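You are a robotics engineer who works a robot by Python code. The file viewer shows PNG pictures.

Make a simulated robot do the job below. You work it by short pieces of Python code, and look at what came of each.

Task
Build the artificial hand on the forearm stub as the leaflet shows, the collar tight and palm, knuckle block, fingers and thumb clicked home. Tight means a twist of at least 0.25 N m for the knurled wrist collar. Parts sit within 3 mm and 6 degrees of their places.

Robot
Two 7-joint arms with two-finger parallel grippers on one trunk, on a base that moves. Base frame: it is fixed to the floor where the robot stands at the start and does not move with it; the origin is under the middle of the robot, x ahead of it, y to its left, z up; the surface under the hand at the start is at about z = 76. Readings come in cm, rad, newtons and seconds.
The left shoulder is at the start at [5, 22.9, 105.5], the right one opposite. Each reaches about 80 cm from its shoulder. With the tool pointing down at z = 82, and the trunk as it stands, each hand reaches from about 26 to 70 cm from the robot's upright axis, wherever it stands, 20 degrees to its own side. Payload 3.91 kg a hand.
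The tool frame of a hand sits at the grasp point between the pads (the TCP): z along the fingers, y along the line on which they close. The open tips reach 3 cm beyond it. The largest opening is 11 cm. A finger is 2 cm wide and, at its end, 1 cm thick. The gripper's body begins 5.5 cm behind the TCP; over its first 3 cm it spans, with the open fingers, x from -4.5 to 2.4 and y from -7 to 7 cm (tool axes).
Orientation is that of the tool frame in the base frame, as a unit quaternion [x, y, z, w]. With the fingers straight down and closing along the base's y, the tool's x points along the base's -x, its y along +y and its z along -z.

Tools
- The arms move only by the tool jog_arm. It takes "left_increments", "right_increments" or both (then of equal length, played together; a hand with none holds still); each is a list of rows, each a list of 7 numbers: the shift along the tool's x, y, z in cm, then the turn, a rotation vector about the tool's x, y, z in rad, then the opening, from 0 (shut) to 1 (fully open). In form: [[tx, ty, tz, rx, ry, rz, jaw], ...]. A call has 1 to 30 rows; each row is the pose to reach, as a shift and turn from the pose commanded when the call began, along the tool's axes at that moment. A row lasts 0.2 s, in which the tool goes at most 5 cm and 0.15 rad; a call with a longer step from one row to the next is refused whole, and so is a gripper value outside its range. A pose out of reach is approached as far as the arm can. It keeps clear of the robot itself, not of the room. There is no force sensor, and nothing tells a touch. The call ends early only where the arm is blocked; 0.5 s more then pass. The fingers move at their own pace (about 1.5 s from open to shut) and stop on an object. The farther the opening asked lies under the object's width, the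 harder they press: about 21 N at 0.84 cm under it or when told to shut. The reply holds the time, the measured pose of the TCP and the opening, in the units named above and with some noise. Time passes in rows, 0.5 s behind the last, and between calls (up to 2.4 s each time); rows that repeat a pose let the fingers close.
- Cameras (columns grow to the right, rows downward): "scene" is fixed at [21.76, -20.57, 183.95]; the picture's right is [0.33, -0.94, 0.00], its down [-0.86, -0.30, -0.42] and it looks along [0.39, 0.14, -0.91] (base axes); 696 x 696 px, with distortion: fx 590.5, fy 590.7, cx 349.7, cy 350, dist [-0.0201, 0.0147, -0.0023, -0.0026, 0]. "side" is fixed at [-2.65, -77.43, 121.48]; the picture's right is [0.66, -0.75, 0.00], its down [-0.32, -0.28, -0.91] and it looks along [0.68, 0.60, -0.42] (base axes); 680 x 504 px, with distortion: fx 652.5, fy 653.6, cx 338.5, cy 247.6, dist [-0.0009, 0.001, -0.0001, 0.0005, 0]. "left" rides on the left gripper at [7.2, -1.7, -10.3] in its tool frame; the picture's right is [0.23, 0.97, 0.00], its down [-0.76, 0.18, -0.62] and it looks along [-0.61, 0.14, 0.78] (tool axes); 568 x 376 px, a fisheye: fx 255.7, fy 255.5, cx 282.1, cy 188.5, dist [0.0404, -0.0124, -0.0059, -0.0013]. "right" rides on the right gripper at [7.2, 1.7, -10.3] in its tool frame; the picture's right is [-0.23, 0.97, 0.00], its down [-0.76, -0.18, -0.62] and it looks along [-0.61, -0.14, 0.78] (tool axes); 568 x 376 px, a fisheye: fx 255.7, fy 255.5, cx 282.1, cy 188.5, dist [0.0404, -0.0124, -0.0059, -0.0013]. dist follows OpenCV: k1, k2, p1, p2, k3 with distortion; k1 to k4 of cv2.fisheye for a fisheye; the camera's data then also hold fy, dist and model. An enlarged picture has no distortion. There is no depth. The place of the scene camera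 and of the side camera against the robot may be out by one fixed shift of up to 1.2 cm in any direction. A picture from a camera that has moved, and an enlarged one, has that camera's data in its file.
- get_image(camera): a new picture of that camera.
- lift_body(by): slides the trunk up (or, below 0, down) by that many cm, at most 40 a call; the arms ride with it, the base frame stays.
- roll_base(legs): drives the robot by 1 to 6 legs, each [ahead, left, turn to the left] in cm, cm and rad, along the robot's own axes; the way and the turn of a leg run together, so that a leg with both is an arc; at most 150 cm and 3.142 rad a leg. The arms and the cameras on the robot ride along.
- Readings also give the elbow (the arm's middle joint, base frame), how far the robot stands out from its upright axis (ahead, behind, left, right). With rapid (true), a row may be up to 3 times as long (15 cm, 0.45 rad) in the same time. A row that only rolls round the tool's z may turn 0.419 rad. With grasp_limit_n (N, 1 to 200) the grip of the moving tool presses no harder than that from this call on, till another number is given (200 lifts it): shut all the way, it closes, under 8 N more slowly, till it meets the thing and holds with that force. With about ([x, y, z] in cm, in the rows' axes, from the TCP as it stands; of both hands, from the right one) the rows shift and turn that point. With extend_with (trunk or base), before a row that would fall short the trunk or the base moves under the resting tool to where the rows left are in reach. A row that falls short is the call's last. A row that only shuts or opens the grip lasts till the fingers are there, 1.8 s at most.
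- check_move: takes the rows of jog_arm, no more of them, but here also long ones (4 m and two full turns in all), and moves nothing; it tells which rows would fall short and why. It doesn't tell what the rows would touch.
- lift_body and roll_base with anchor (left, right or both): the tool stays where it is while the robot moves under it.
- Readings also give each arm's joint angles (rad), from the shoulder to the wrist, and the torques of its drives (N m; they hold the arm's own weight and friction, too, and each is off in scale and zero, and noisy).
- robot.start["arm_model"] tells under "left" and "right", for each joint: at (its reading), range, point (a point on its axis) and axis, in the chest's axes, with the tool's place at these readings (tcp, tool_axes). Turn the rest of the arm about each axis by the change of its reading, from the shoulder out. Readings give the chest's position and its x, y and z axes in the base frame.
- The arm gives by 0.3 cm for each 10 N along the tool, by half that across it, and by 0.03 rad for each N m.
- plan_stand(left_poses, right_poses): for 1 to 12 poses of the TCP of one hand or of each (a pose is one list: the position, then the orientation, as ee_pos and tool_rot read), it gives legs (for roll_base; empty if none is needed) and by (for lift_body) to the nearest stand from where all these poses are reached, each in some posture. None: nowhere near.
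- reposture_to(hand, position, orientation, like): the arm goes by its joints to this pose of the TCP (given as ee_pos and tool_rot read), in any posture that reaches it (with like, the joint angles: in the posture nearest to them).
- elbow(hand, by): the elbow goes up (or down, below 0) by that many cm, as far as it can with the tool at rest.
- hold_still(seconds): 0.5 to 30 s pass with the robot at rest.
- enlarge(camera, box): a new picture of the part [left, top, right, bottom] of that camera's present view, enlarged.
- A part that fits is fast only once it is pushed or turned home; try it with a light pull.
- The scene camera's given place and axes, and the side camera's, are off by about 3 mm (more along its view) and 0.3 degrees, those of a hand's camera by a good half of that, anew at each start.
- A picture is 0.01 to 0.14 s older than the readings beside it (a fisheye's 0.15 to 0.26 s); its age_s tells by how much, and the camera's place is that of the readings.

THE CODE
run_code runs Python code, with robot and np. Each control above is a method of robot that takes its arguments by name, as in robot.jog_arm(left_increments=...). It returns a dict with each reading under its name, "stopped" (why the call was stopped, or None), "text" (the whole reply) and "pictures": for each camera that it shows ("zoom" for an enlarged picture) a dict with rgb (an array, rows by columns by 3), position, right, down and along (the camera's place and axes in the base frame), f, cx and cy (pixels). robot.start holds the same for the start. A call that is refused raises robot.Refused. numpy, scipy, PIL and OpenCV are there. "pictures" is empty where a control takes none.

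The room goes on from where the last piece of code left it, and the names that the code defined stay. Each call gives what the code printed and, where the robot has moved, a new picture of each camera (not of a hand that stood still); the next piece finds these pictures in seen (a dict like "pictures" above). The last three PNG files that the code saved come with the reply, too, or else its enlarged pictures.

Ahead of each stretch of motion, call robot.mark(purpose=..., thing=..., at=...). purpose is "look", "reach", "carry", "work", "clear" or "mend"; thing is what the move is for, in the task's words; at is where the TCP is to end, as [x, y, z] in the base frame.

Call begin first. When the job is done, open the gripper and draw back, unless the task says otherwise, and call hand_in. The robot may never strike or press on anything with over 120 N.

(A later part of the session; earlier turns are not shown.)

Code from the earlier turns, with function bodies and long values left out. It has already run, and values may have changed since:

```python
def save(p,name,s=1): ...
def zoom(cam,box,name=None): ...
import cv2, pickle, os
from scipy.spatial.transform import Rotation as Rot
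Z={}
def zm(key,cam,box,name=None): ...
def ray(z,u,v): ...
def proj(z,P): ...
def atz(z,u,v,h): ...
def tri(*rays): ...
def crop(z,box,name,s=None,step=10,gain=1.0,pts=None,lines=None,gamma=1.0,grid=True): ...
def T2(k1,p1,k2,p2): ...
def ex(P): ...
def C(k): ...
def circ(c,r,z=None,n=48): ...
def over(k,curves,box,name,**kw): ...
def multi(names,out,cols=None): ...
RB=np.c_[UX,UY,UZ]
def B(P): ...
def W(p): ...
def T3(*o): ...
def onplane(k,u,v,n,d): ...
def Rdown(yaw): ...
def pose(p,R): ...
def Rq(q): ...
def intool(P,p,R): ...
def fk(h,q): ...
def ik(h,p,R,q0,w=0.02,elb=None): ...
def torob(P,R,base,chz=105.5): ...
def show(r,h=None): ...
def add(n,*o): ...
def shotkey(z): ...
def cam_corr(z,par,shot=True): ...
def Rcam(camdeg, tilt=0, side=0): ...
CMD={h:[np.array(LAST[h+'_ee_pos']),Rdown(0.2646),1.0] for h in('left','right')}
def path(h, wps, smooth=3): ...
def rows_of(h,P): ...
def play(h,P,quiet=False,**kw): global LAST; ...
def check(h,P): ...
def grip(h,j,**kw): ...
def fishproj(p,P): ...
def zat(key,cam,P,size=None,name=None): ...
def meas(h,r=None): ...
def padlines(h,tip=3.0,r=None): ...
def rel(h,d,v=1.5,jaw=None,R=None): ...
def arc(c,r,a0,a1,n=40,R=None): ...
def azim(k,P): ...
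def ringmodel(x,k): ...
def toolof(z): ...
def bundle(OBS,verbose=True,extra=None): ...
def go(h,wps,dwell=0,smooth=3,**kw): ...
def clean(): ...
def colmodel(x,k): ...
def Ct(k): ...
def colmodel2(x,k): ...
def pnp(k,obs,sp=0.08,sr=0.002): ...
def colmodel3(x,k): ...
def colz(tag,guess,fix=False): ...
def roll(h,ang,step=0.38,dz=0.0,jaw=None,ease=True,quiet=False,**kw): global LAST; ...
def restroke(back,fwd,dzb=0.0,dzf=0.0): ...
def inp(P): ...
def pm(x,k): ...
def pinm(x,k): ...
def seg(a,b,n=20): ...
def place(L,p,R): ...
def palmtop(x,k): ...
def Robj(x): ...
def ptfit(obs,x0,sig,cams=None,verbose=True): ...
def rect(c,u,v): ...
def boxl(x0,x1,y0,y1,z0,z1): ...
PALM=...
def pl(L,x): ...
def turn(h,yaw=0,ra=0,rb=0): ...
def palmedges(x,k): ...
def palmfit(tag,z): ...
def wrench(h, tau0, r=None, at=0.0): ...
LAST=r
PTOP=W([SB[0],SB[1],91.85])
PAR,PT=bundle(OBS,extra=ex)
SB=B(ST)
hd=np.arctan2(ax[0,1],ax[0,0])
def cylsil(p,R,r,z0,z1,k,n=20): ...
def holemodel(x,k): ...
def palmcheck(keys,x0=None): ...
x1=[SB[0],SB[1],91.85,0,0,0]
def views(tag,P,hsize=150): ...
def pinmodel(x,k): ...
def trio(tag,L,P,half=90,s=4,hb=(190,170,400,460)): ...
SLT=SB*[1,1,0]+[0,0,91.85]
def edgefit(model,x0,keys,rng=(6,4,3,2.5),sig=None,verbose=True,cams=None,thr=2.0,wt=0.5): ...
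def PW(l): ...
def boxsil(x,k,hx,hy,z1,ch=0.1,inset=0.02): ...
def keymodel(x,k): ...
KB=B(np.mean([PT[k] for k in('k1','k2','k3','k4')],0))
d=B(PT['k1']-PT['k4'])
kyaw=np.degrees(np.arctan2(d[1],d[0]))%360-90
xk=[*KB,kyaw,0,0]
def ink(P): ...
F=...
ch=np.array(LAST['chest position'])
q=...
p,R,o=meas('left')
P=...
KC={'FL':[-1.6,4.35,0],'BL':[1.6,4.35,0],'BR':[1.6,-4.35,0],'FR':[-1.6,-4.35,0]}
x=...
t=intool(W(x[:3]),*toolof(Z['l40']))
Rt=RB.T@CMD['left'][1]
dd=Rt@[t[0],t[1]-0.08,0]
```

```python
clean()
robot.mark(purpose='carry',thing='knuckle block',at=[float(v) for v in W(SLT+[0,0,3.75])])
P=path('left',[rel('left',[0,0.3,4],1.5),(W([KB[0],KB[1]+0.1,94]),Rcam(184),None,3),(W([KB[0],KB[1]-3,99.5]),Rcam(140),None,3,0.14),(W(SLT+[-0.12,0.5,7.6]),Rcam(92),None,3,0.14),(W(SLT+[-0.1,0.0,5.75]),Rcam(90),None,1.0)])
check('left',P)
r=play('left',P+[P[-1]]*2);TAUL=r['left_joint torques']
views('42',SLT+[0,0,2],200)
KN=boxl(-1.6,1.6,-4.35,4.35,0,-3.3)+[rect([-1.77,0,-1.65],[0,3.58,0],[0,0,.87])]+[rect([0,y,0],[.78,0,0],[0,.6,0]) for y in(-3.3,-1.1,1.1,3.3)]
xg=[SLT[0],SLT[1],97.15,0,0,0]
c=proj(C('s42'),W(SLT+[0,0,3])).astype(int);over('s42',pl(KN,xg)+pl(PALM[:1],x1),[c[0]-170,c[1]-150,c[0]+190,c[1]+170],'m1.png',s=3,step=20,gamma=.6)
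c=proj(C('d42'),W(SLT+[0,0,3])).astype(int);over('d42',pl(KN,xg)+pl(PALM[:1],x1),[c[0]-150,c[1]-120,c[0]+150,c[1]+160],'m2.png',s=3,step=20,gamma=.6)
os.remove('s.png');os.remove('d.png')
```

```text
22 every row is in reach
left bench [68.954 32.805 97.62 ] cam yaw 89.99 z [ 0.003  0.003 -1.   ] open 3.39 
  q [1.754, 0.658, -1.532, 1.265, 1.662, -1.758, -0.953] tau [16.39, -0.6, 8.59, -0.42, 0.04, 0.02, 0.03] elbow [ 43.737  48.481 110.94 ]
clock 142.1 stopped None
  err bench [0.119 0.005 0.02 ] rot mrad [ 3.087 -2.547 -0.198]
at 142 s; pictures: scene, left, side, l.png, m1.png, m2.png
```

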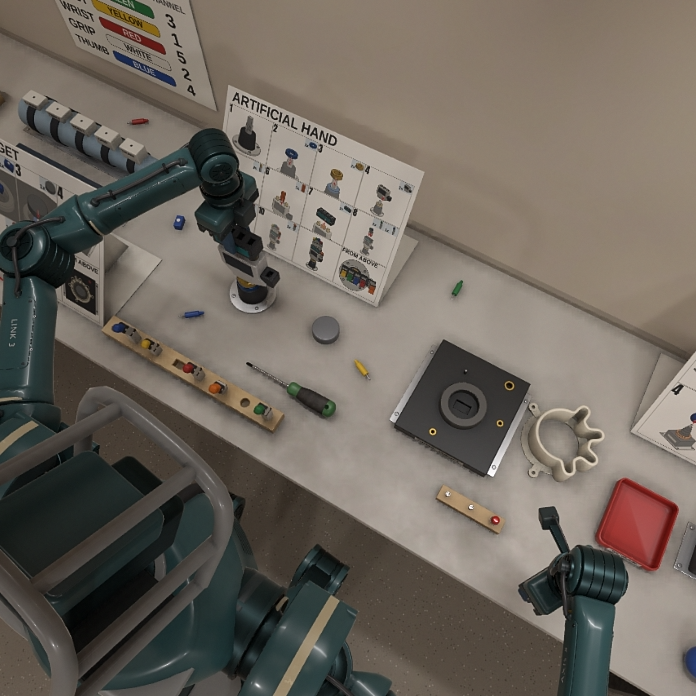

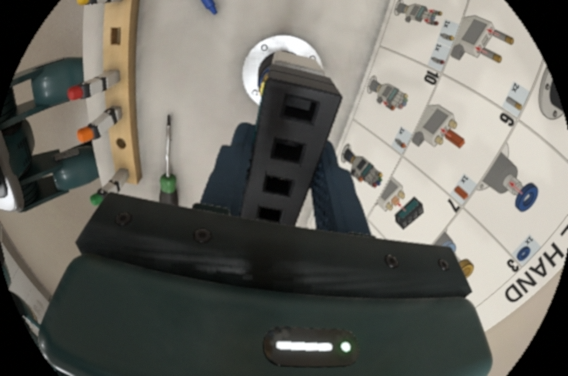

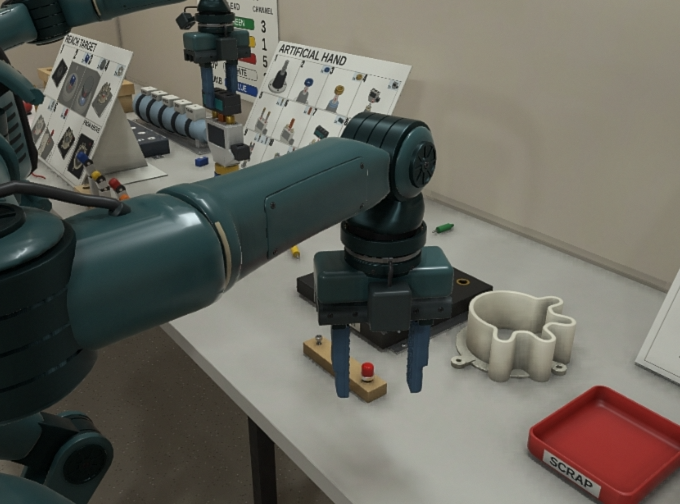

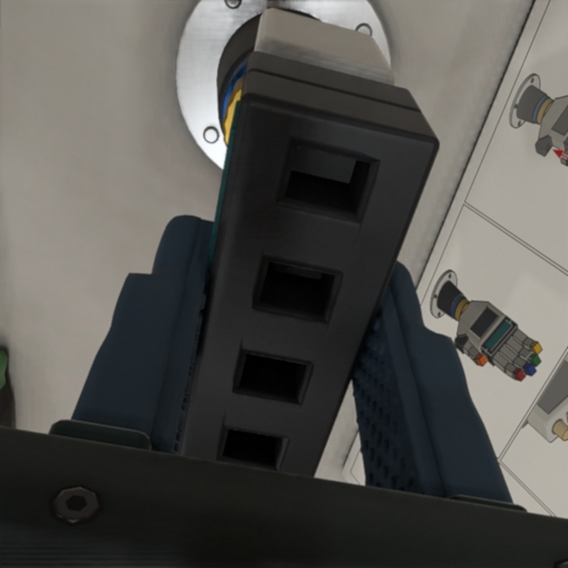

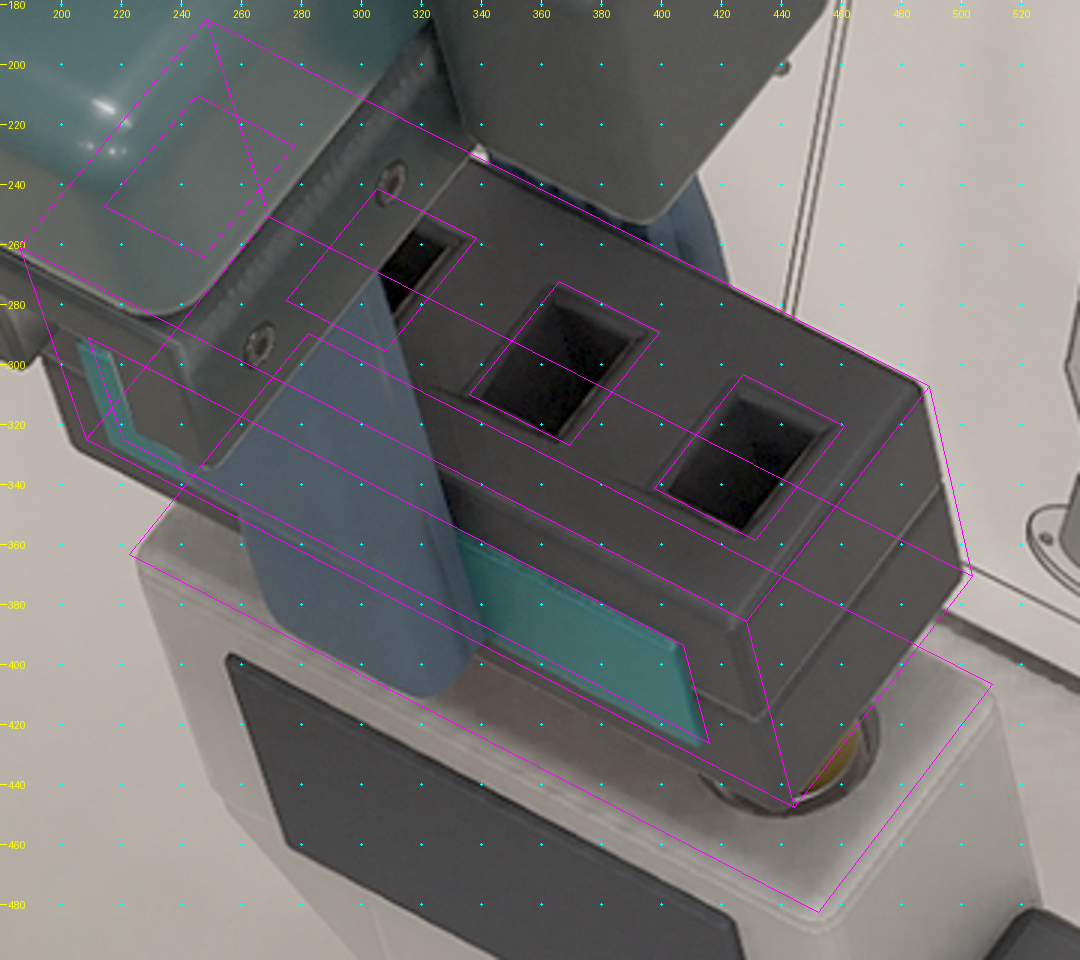

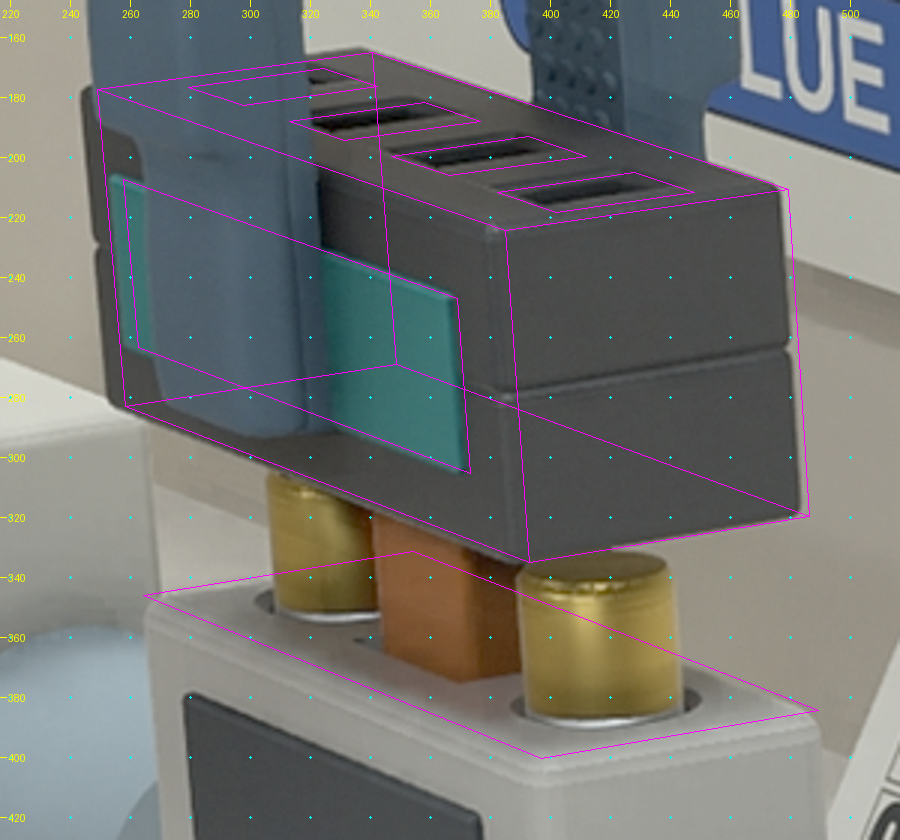

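```python
clean()
def knedges(x,k):
    hx,hy,h=x[6],x[7],3.3
    L=[seg([hx-.02,-hy+.02,-.3],[hx-.02,-hy+.02,-3]),seg([-hx+.02,hy-.02,-2.0],[-hx+.02,hy-.02,-3.1],10),seg([hx-.02,-2.2,-.02],[hx-.02,-4,-.02]),seg([-hx+.02,4.1,-h+.02],[-hx+.02,2,-h+.02]),
       seg([-hx+.02,-.5,-h+.02],[-hx+.02,-3.5,-h+.02]),seg([-1.3,-hy+.02,-h+.02],[1.3,-hy+.02,-h+.02])]
    return pl(L,x)
x=edgefit(knedges,[SLT[0]-.08,SLT[1]+.03,97.17,0,0,0,1.6,4.38],['s42','d42'],rng=(5,3,2),sig=[1,1,1,1,.5,.5,.02,.04])
print('bottom - slot',B(W(x[:3])+Robj(x)@[0,0,-3.3])-SLT)
trio('42',lambda k:knedges(x,k),SLT+[0,0,3],half=170,s=2)
```

```text
fit [68.828 32.863 97.148  0.606  0.09  -0.041  1.643  4.381] median px 0.33 n 216
bottom - slot [-0.105  0.068  1.998]
at 142 s; pictures: m1.png, m2.png
```

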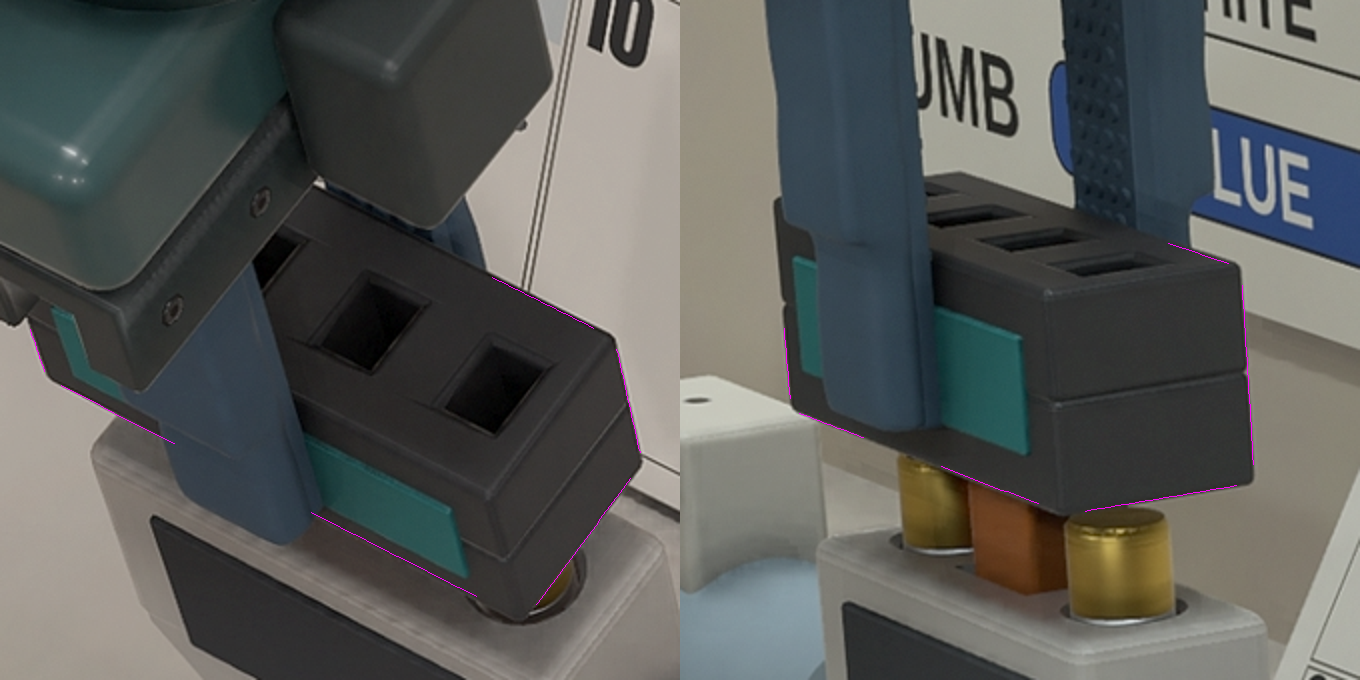

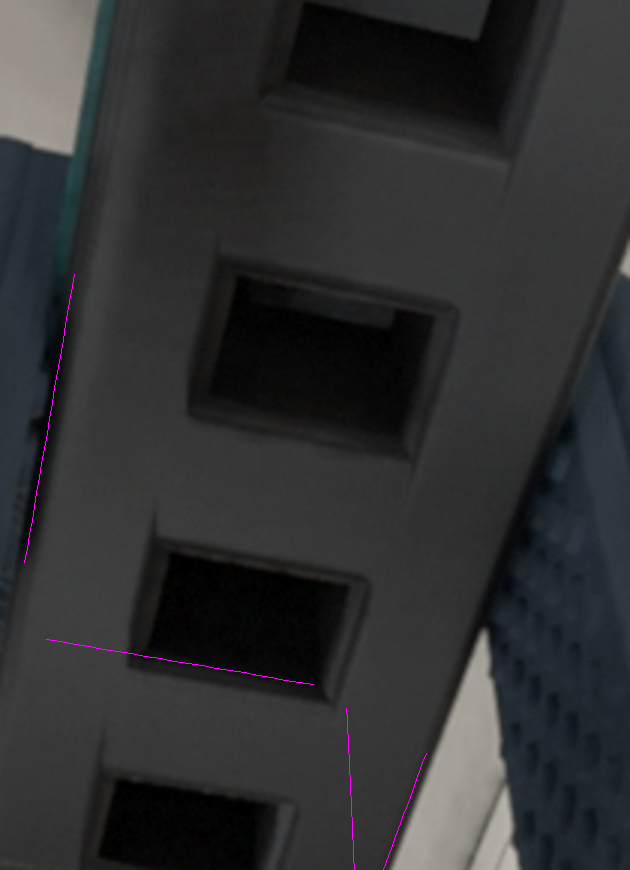

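```python
clean()
Rn=turn('left',-0.35)
r=go('left',[rel('left',[0.16,-0.07,-0.35],0.2,R=Rn),rel('left',[0.16,-0.07,-1.25],0.3)],smooth=1)
F=wrench('left',TAUL,at=3.5);print('F',F)
def knfit(tag,z):
    zat('s'+tag,'scene',W(SLT+[0,0,2]),name='s.png');zat('d'+tag,'side',W(SLT+[0,0,2]),name='d.png')
    def m(x,k): return knedges([*x,1.64,4.38],k)
    x=edgefit(m,[SLT[0],SLT[1],z,0,0,0],['s'+tag,'d'+tag],rng=(8,5,3,2),sig=[1,1,1,1,.5,.5]);print('bottom - slot',B(W(x[:3])+Robj(x)@[0,0,-3.3])-SLT)
    for k,n in(('s','a.png'),('d','b.png')):
        c=proj(C(k+tag),W(SLT+[0,0,1.5])).astype(int);over(k+tag,m(x,k+tag),[c[0]-170,c[1]-170,c[0]+170,c[1]+170],n,s=2,grid=False,gamma=.7)
    multi(['a.png','b.png'],'m1.png');os.remove('s.png');os.remove('d.png');return x
x=knfit('43',95.9)
if F[2]<4:
    robot.mark(purpose='work',thing='knuckle block',at=[float(v) for v in W(SLT+[0,0,3.75])])
    r=go('left',[rel('left',[np.clip(F[0]*0.03,-.1,.1),np.clip(F[1]*0.03,-.1,.1),-1.75],0.3)],smooth=1)
    print('F',wrench('left',TAUL,at=3.5));x=knfit('44',95.15)
```

```text
left bench [69.03  32.728 96.32 ] cam yaw 89.99 z [ 0.001  0.002 -1.   ] open 3.39 
  q [1.731, 0.663, -1.534, 1.274, 1.651, -1.737, -0.951] tau [16.04, 0.09, 8.59, -0.14, -0.05, 0.03, 0.05] elbow [ 43.756  48.281 110.36 ]
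clock 143.4 stopped None
  err bench [ 0.035 -0.002 -0.03 ] rot mrad [ 1.54  -1.278  5.91 ]
F [-0.249 -0.264  0.436]
fit [68.947 32.892 95.933  0.616  0.093 -0.054] median px 0.41 n 218
bottom - slot [0.015 0.097 0.783]
left bench [69.004 32.652 95.68 ] cam yaw 89.92 z [ 0.001  0.002 -1.   ] open 3.39 
  q [1.714, 0.663, -1.532, 1.276, 1.642, -1.724, -0.951] tau [6.63, -1.0, 1.25, -0.04, -0.38, 0.49, -0.22] elbow [ 44.126  48.261 109.76 ]
clock 144.8 stopped None
  err bench [ 0.016 -0.07   1.08 ] rot mrad [ 1.538 -1.277  4.638]
F [-2.832 -0.442 22.16 ]
fit [68.907 32.761 95.218  0.532  0.147  0.116] median px 0.28 n 214
bottom - slot [-0.035 -0.031  0.068]
at 145 s; pictures: scene, left, side, m1.png
```

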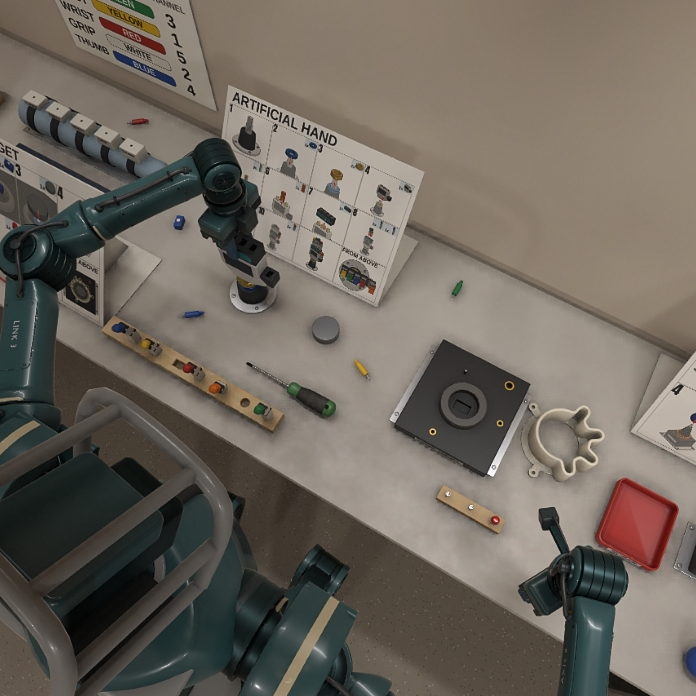

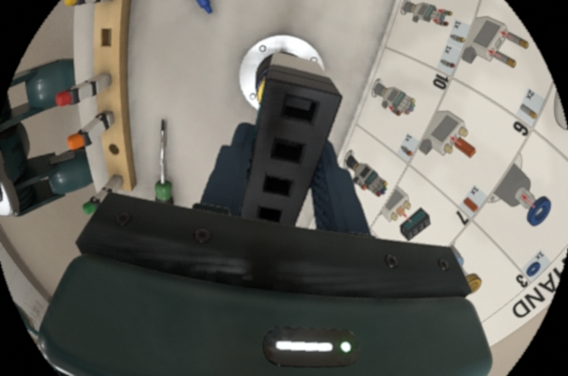

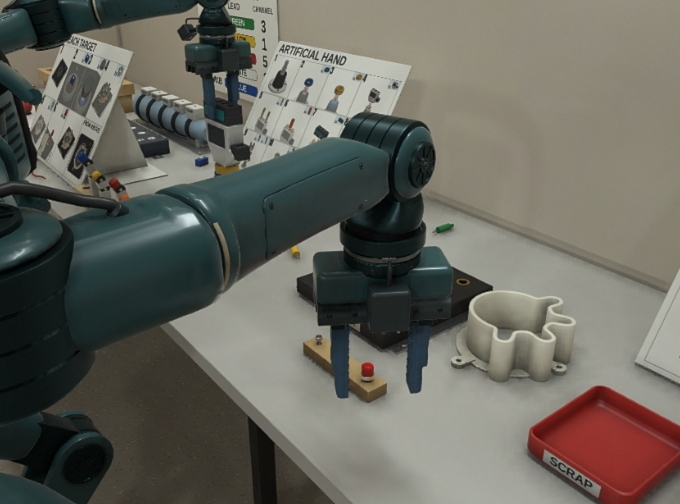

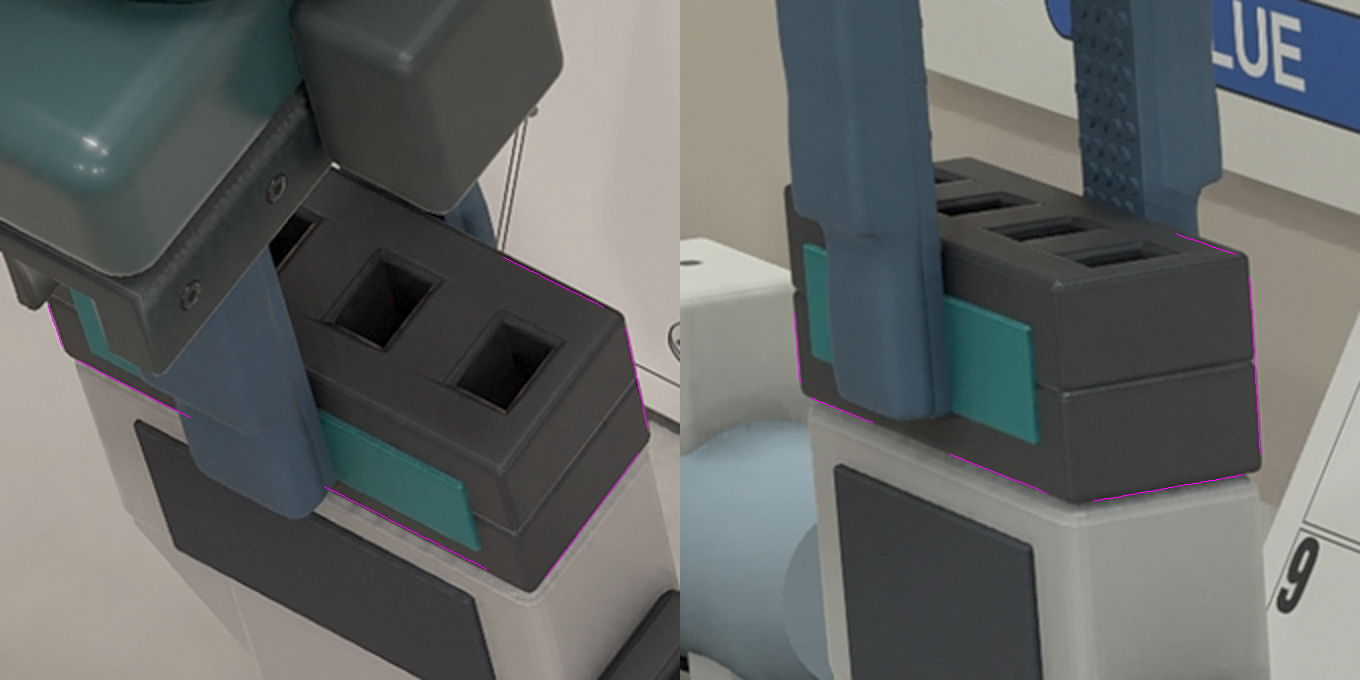

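```python
clean()
r=go('left',[rel('left',[-0.04,0,1.33],0.45)],smooth=1)
print('F',wrench('left',TAUL,at=3.5));x=knfit('45',95.2)
zat('lf1','left',W([84.5,24,86]),60,'lf1.png')
```

```text
left bench [69.014 32.654 95.68 ] cam yaw 89.92 z [ 0.001  0.002 -1.   ] open 3.39 
  q [1.716, 0.667, -1.529, 1.283, 1.641, -1.728, -0.946] tau [19.39, 0.34, 11.28, -0.39, -0.28, -0.06, -0.2] elbow [ 43.77   48.416 109.86 ]
clock 145.7 stopped None
  err bench [ 0.066 -0.068 -0.25 ] rot mrad [ 1.538 -1.277  4.638]
F [-0.507 -1.203 -7.302]
fit [68.912 32.762 95.22   0.549  0.153  0.109] median px 0.32 n 214
bottom - slot [-0.029 -0.029  0.071]
at 146 s; pictures: scene, side, m1.png, lf1.png
```

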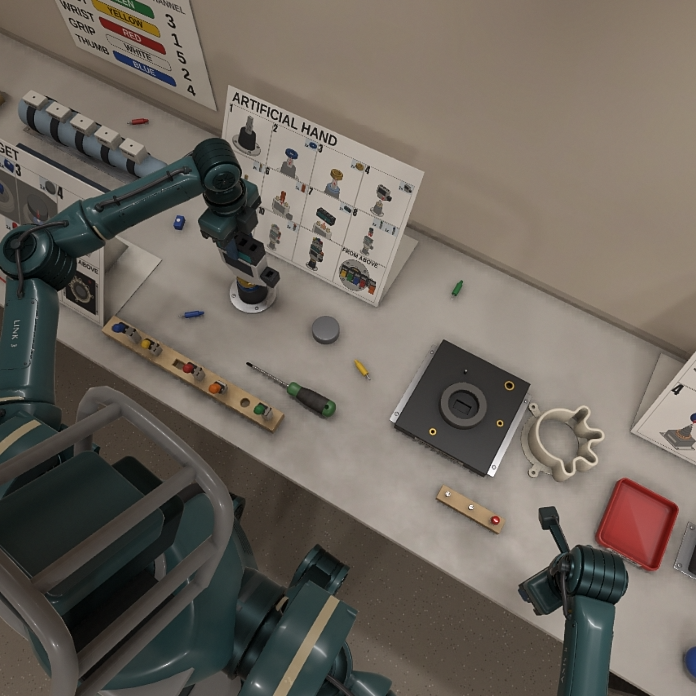

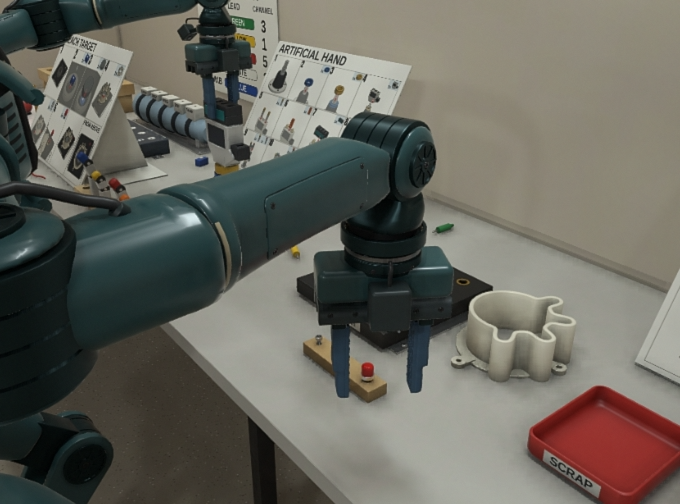

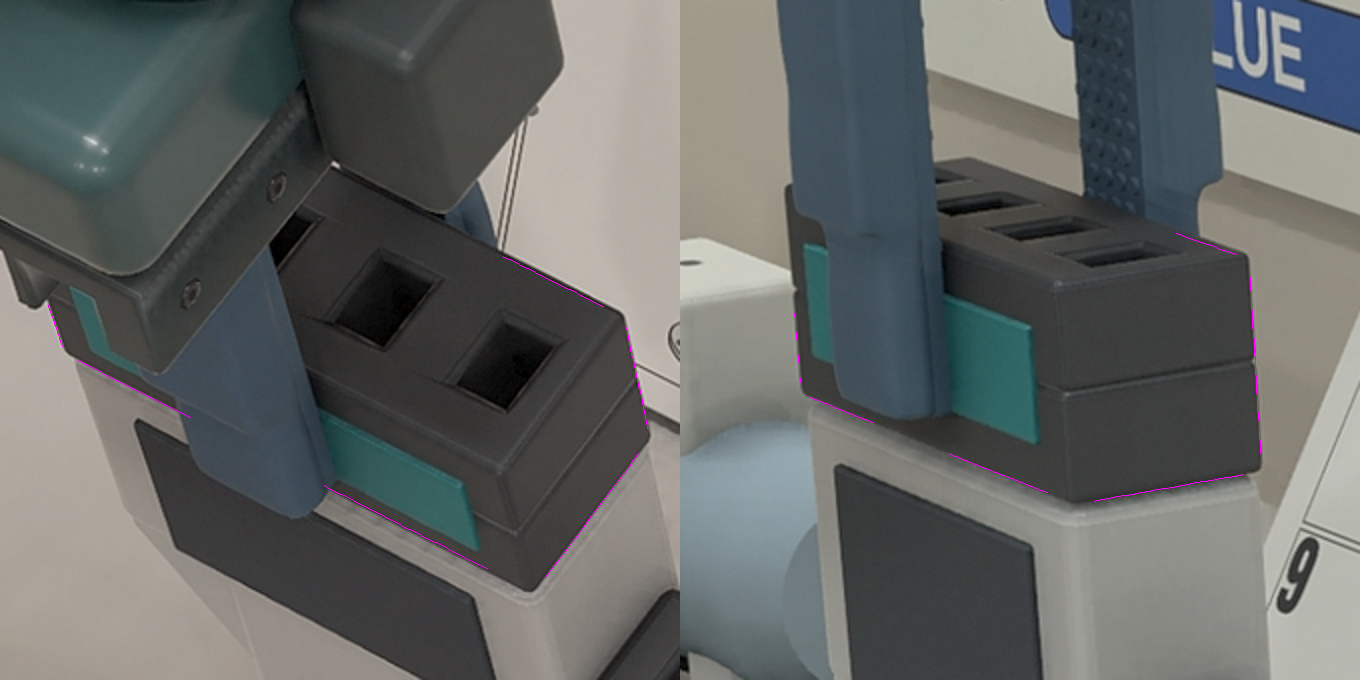

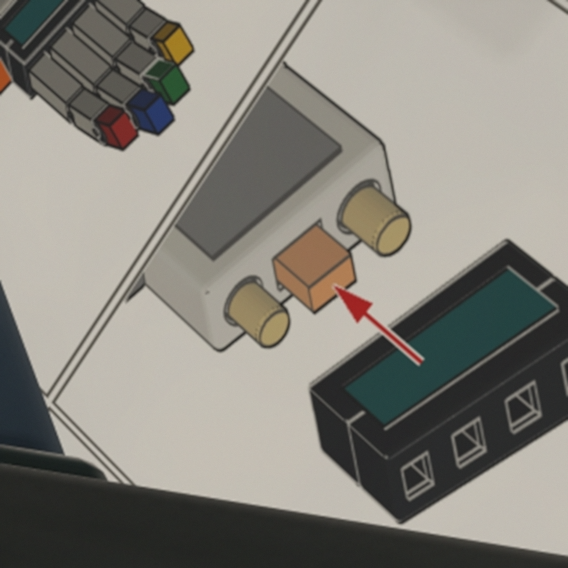

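```python
clean()
zm('lf2','left',[335,150,395,205],'lf2.png');zm('lf3','left',[368,75,435,130],'lf3.png');zm('lf4','left',[395,0,470,70],'lf4.png')
```

```text
at 146 s; pictures: lf2.png, lf3.png, lf4.png
```

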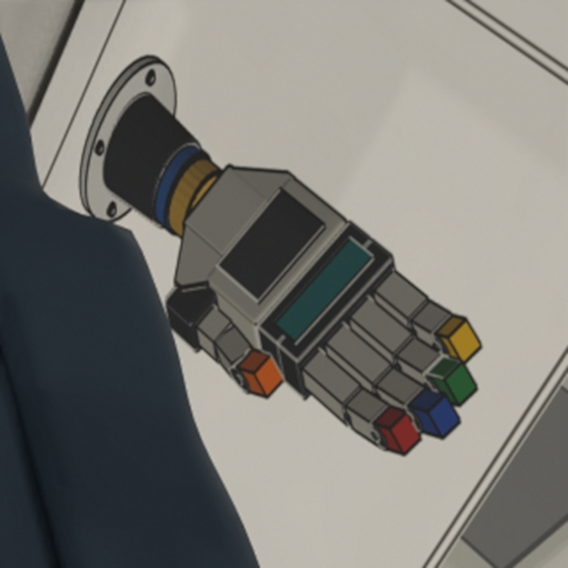

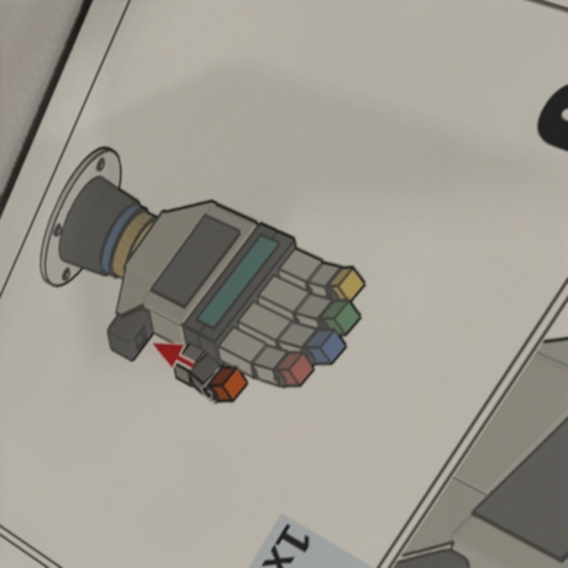

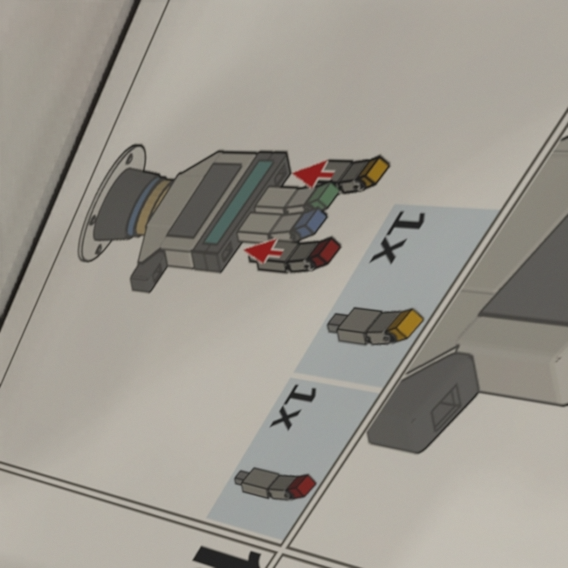

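```python
clean()
zm('sf1','scene',[330,252,382,300],'sf1.png')
crop('l31t',[0,0,568,568],'m1.png',s=2,step=40,gamma=.7)
crop('l_r1',[320,250,460,380],'a.png',s=5,step=20,gamma=.7);crop('s_r2',[160,230,300,340],'b.png',s=5,step=20,gamma=.7);multi(['a.png','b.png'],'m2.png')
```

```text
at 146 s; pictures: sf1.png, m1.png, m2.png
```

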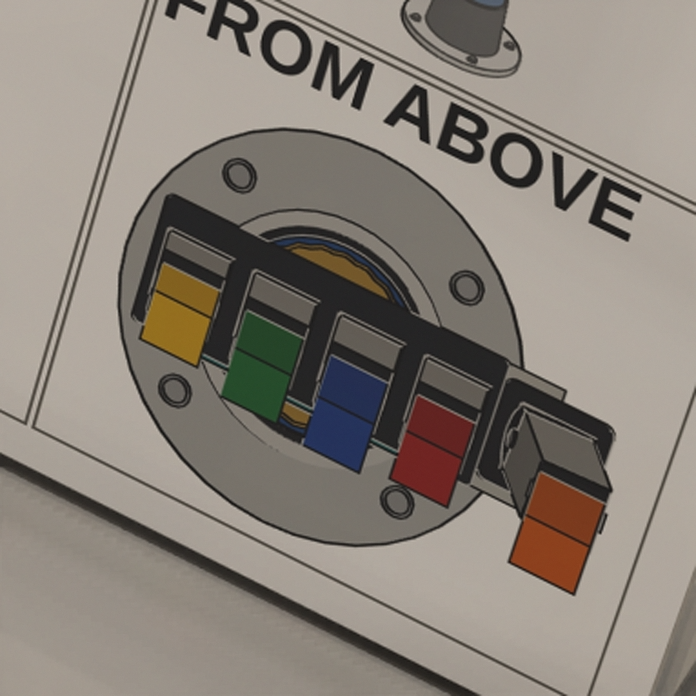

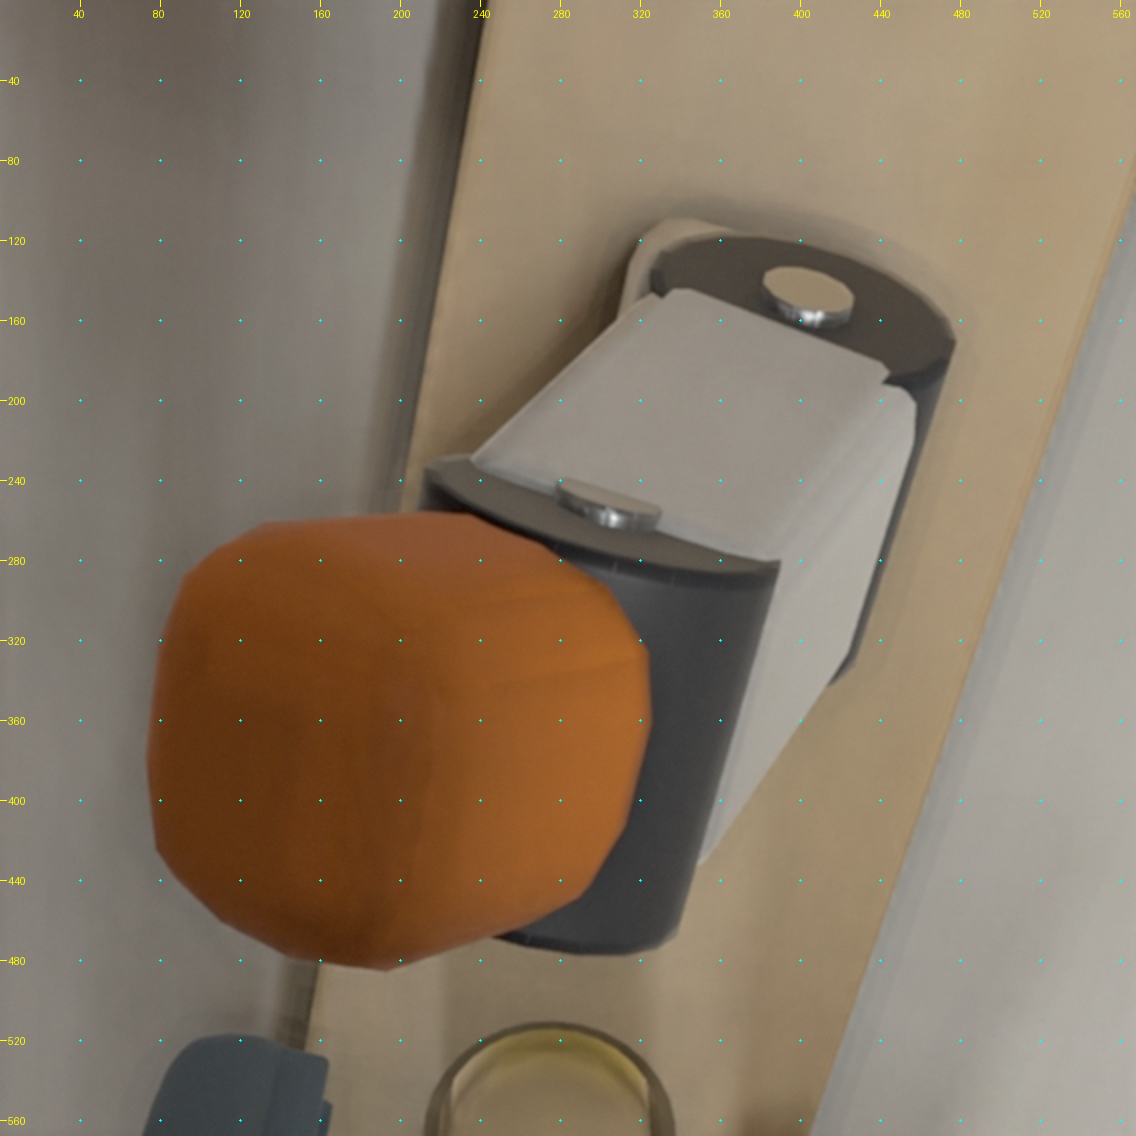

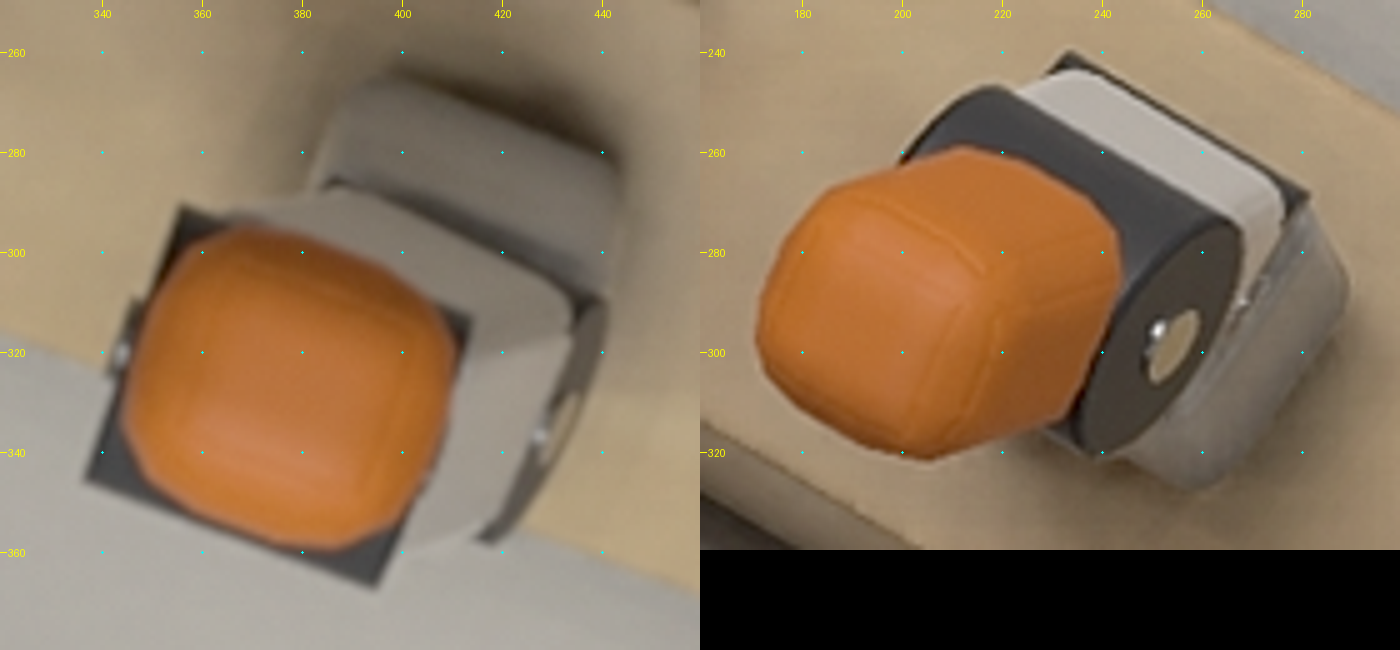

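```python
clean()
KT=SB*[1,1,0]+[0,0,95.2]
FG={'green':dict(b=14.58,lo=3.7,up=(0.655,6.07),al=20.5,slot=1.1),'blue':dict(b=45.78,lo=4.05,up=(0.72,6.63),al=21,slot=-1.1),
    'yellow':dict(b=40.58,lo=2.88,up=(0.52,4.74),al=19.8,slot=3.3),'red':dict(b=30.18,lo=3.6,up=(0.63,5.92),al=20.5,slot=-3.3)}
def tcp_off(f):
    al=np.radians(f['al']);n=np.array([np.cos(al),-np.sin(al)]);m=np.array([np.sin(al),np.cos(al)])
    back=n@f['up']-0.83;front=n@[0.8,f['lo']-0.5];mt=m@[0.8,f['lo']-0.5]
    u,z=(mt+3)*m+(back+front)/2*n
    return np.array([-u,0,z])
for n,f in FG.items(): print(n,tcp_off(f))
def release(h,j,dz=-0.25):
    p=CMD[h][0]+[0,0,dz];R=CMD[h][1]
    return play(h,[(p,R,0.0),(p,R,j),(p,R,j),(p,R,j)],quiet=True)
robot.mark(purpose='clear',thing='knuckle block',at=[float(v) for v in W(KT+[0,0,5])])
r=release('left',0.46);print(r['left_opening'])
f=FG['green'];G=np.array([47.39,f['b'],78.03])+tcp_off(f);Rg=Rcam(90,side=-f['al']);zt=RB.T@Rg[:,2]
robot.mark(purpose='reach',thing='green finger',at=[float(v) for v in W(G)])
P=path('left',[rel('left',[0,0,5],2.0),(W([55,22,100]),Rcam(90,side=-14),0.36,4.2),(W(G-9*zt),Rg,0.34,3.5),(W(G-5.5*zt),None,0.34,2)])
check('left',P)
r=play('left',P+[P[-1]]*2)
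zat('l46','left',W(G),130,'l46.png');zat('s46','scene',W(G),name='s46.png');zat('s46k','scene',W(KT),name='a.png');zat('d46k','side',W(KT),name='d46k.png');os.remove('a.png')
```

```text
green [-0.928  0.     6.355]
blue [-0.938  0.     6.711]
yellow [-0.926  0.     5.523]
red [-0.925  0.     6.256]
5.09
15 every row is in reach
left bench [44.579 14.492 89.46 ] cam yaw 90.24 z [ 0.351  0.002 -0.937] open 3.79 
  q [1.758, 0.469, -1.656, 2.41, 1.351, -1.578, 0.38] tau [10.96, 0.03, 7.23, -1.0, -0.33, -0.11, 0.01] elbow [ 46.448  42.843 110.59 ]
clock 150.3 stopped None
  err bench [ 0.043 -0.088 -0.077] rot mrad [ 0.752 -0.445  4.206]
at 150 s; pictures: scene, left, side, l46.png, s46.png, d46k.png
```

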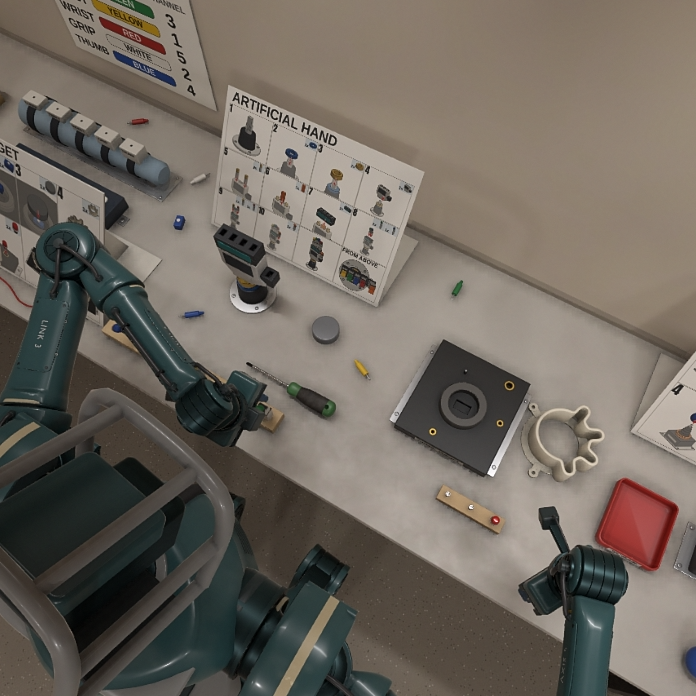

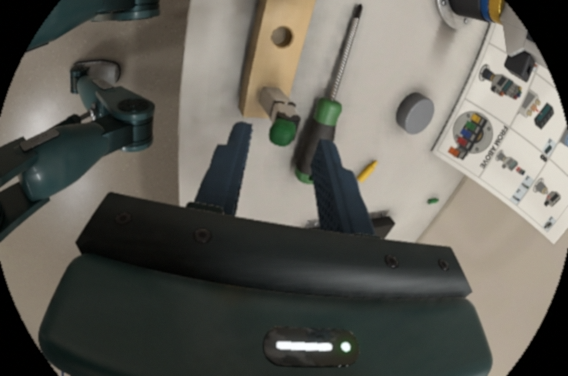

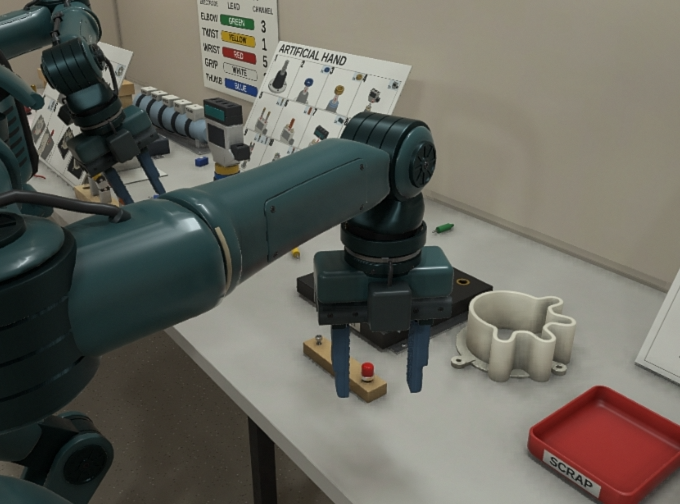

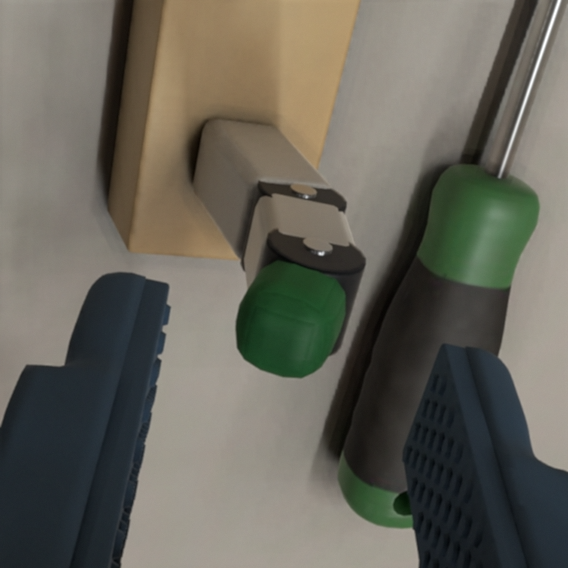

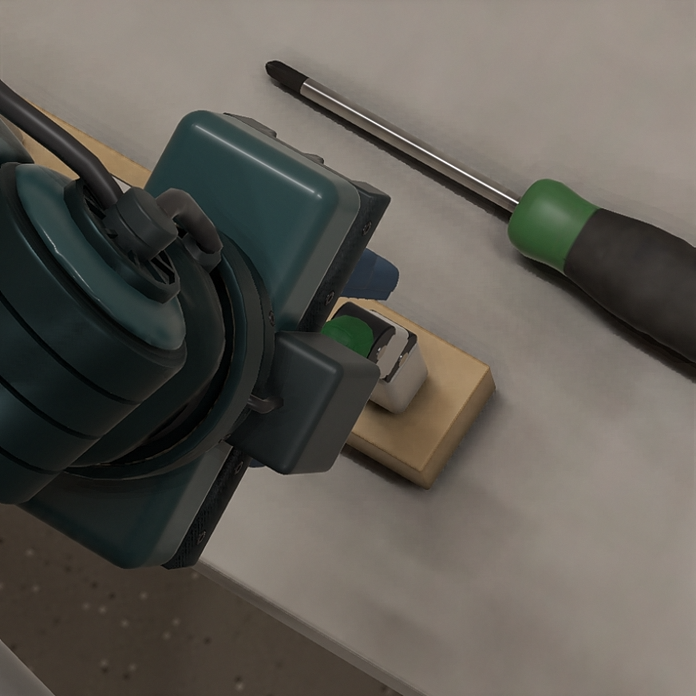

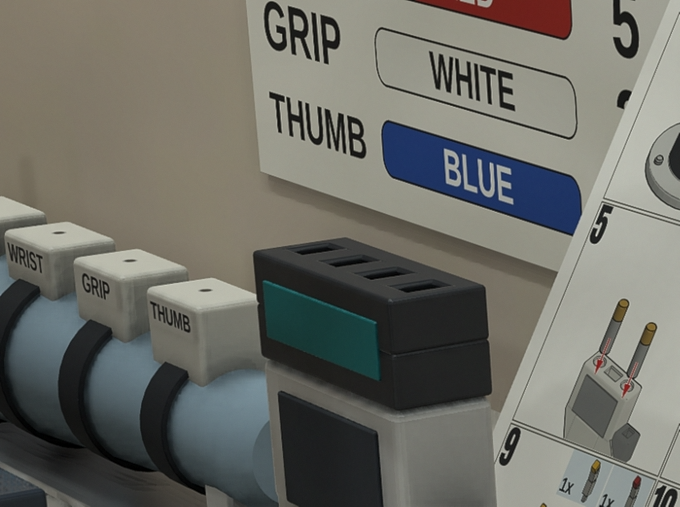

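```python
clean()
def jl(f,s=1): return [np.array([0,s*0.9,f['lo']]),np.array([-f['up'][0],s*0.9,f['up'][1]])]
base=np.array([47.39,f['b'],78.03])
print([proj(C('l46'),W(base+j)) for j in jl(f)])
x=ptfit([('l46',jl(f)[0],303.5,189.5),('l46',jl(f)[1],317.5,244)],[*base,0,0,0],[1,1,.05,.1,.1,.1])
print('TCP target in tool',intool(W(x[:3]+tcp_off(f)),*toolof(Z['l46'])))
def sockm(x,k):
    L=[]
    for y in(-3.3,-1.1,1.1,3.3): L+=[seg([-x[4],y-.4,0],[-x[4],y+.4,0],10),seg([-.5,y-x[5],0],[.5,y-x[5],0],10)]
    L+=[seg([1.62,-4,-.02],[1.62,4,-.02],30),seg([-1.4,4.36,-.02],[1.4,4.36,-.02]),seg([1.62,-4.36,-.3],[1.62,-4.36,-3]),seg([-1.62,4.36,-.3],[-1.62,4.36,-3])]
    return pl(L,[*x[:4],0,0])
x=edgefit(sockm,[*KT,0,.78,.6],['s46k','d46k'],rng=(3,2),sig=[.3,.3,.3,.5,.02,.02],thr=1);print(x[:3]-KT)
SOCK=[rect([0,y,0],[.78,0,0],[0,.6,0]) for y in(-3.3,-1.1,1.1,3.3)]
c=proj(C('s46k'),W(KT)).astype(int);over('s46k',pl(SOCK,[*KT,0,0,0]),[c[0]-150,c[1]-110,c[0]+150,c[1]+110],'m1.png',s=4,grid=False,gamma=.55)
c=proj(C('d46k'),W(KT)).astype(int);over('d46k',pl(SOCK,[*KT,0,0,0]),[c[0]-130,c[1]-50,c[0]+130,c[1]+60],'m2.png',s=4,grid=False,gamma=.55)
```

```text
[array([297.069, 191.328]), array([310.36 , 246.168])]
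ptfit [47.508 14.626 78.03  -0.    -0.001 -0.   ] res [-0. -0. -0.  0.]
TCP target in tool [-0.039  0.06   5.552]
fit [68.911 32.755 95.314  0.518  0.773  0.602] median px 0.35 n 298
[-0.024 -0.045  0.114]
at 150 s; pictures: m1.png, m2.png
```

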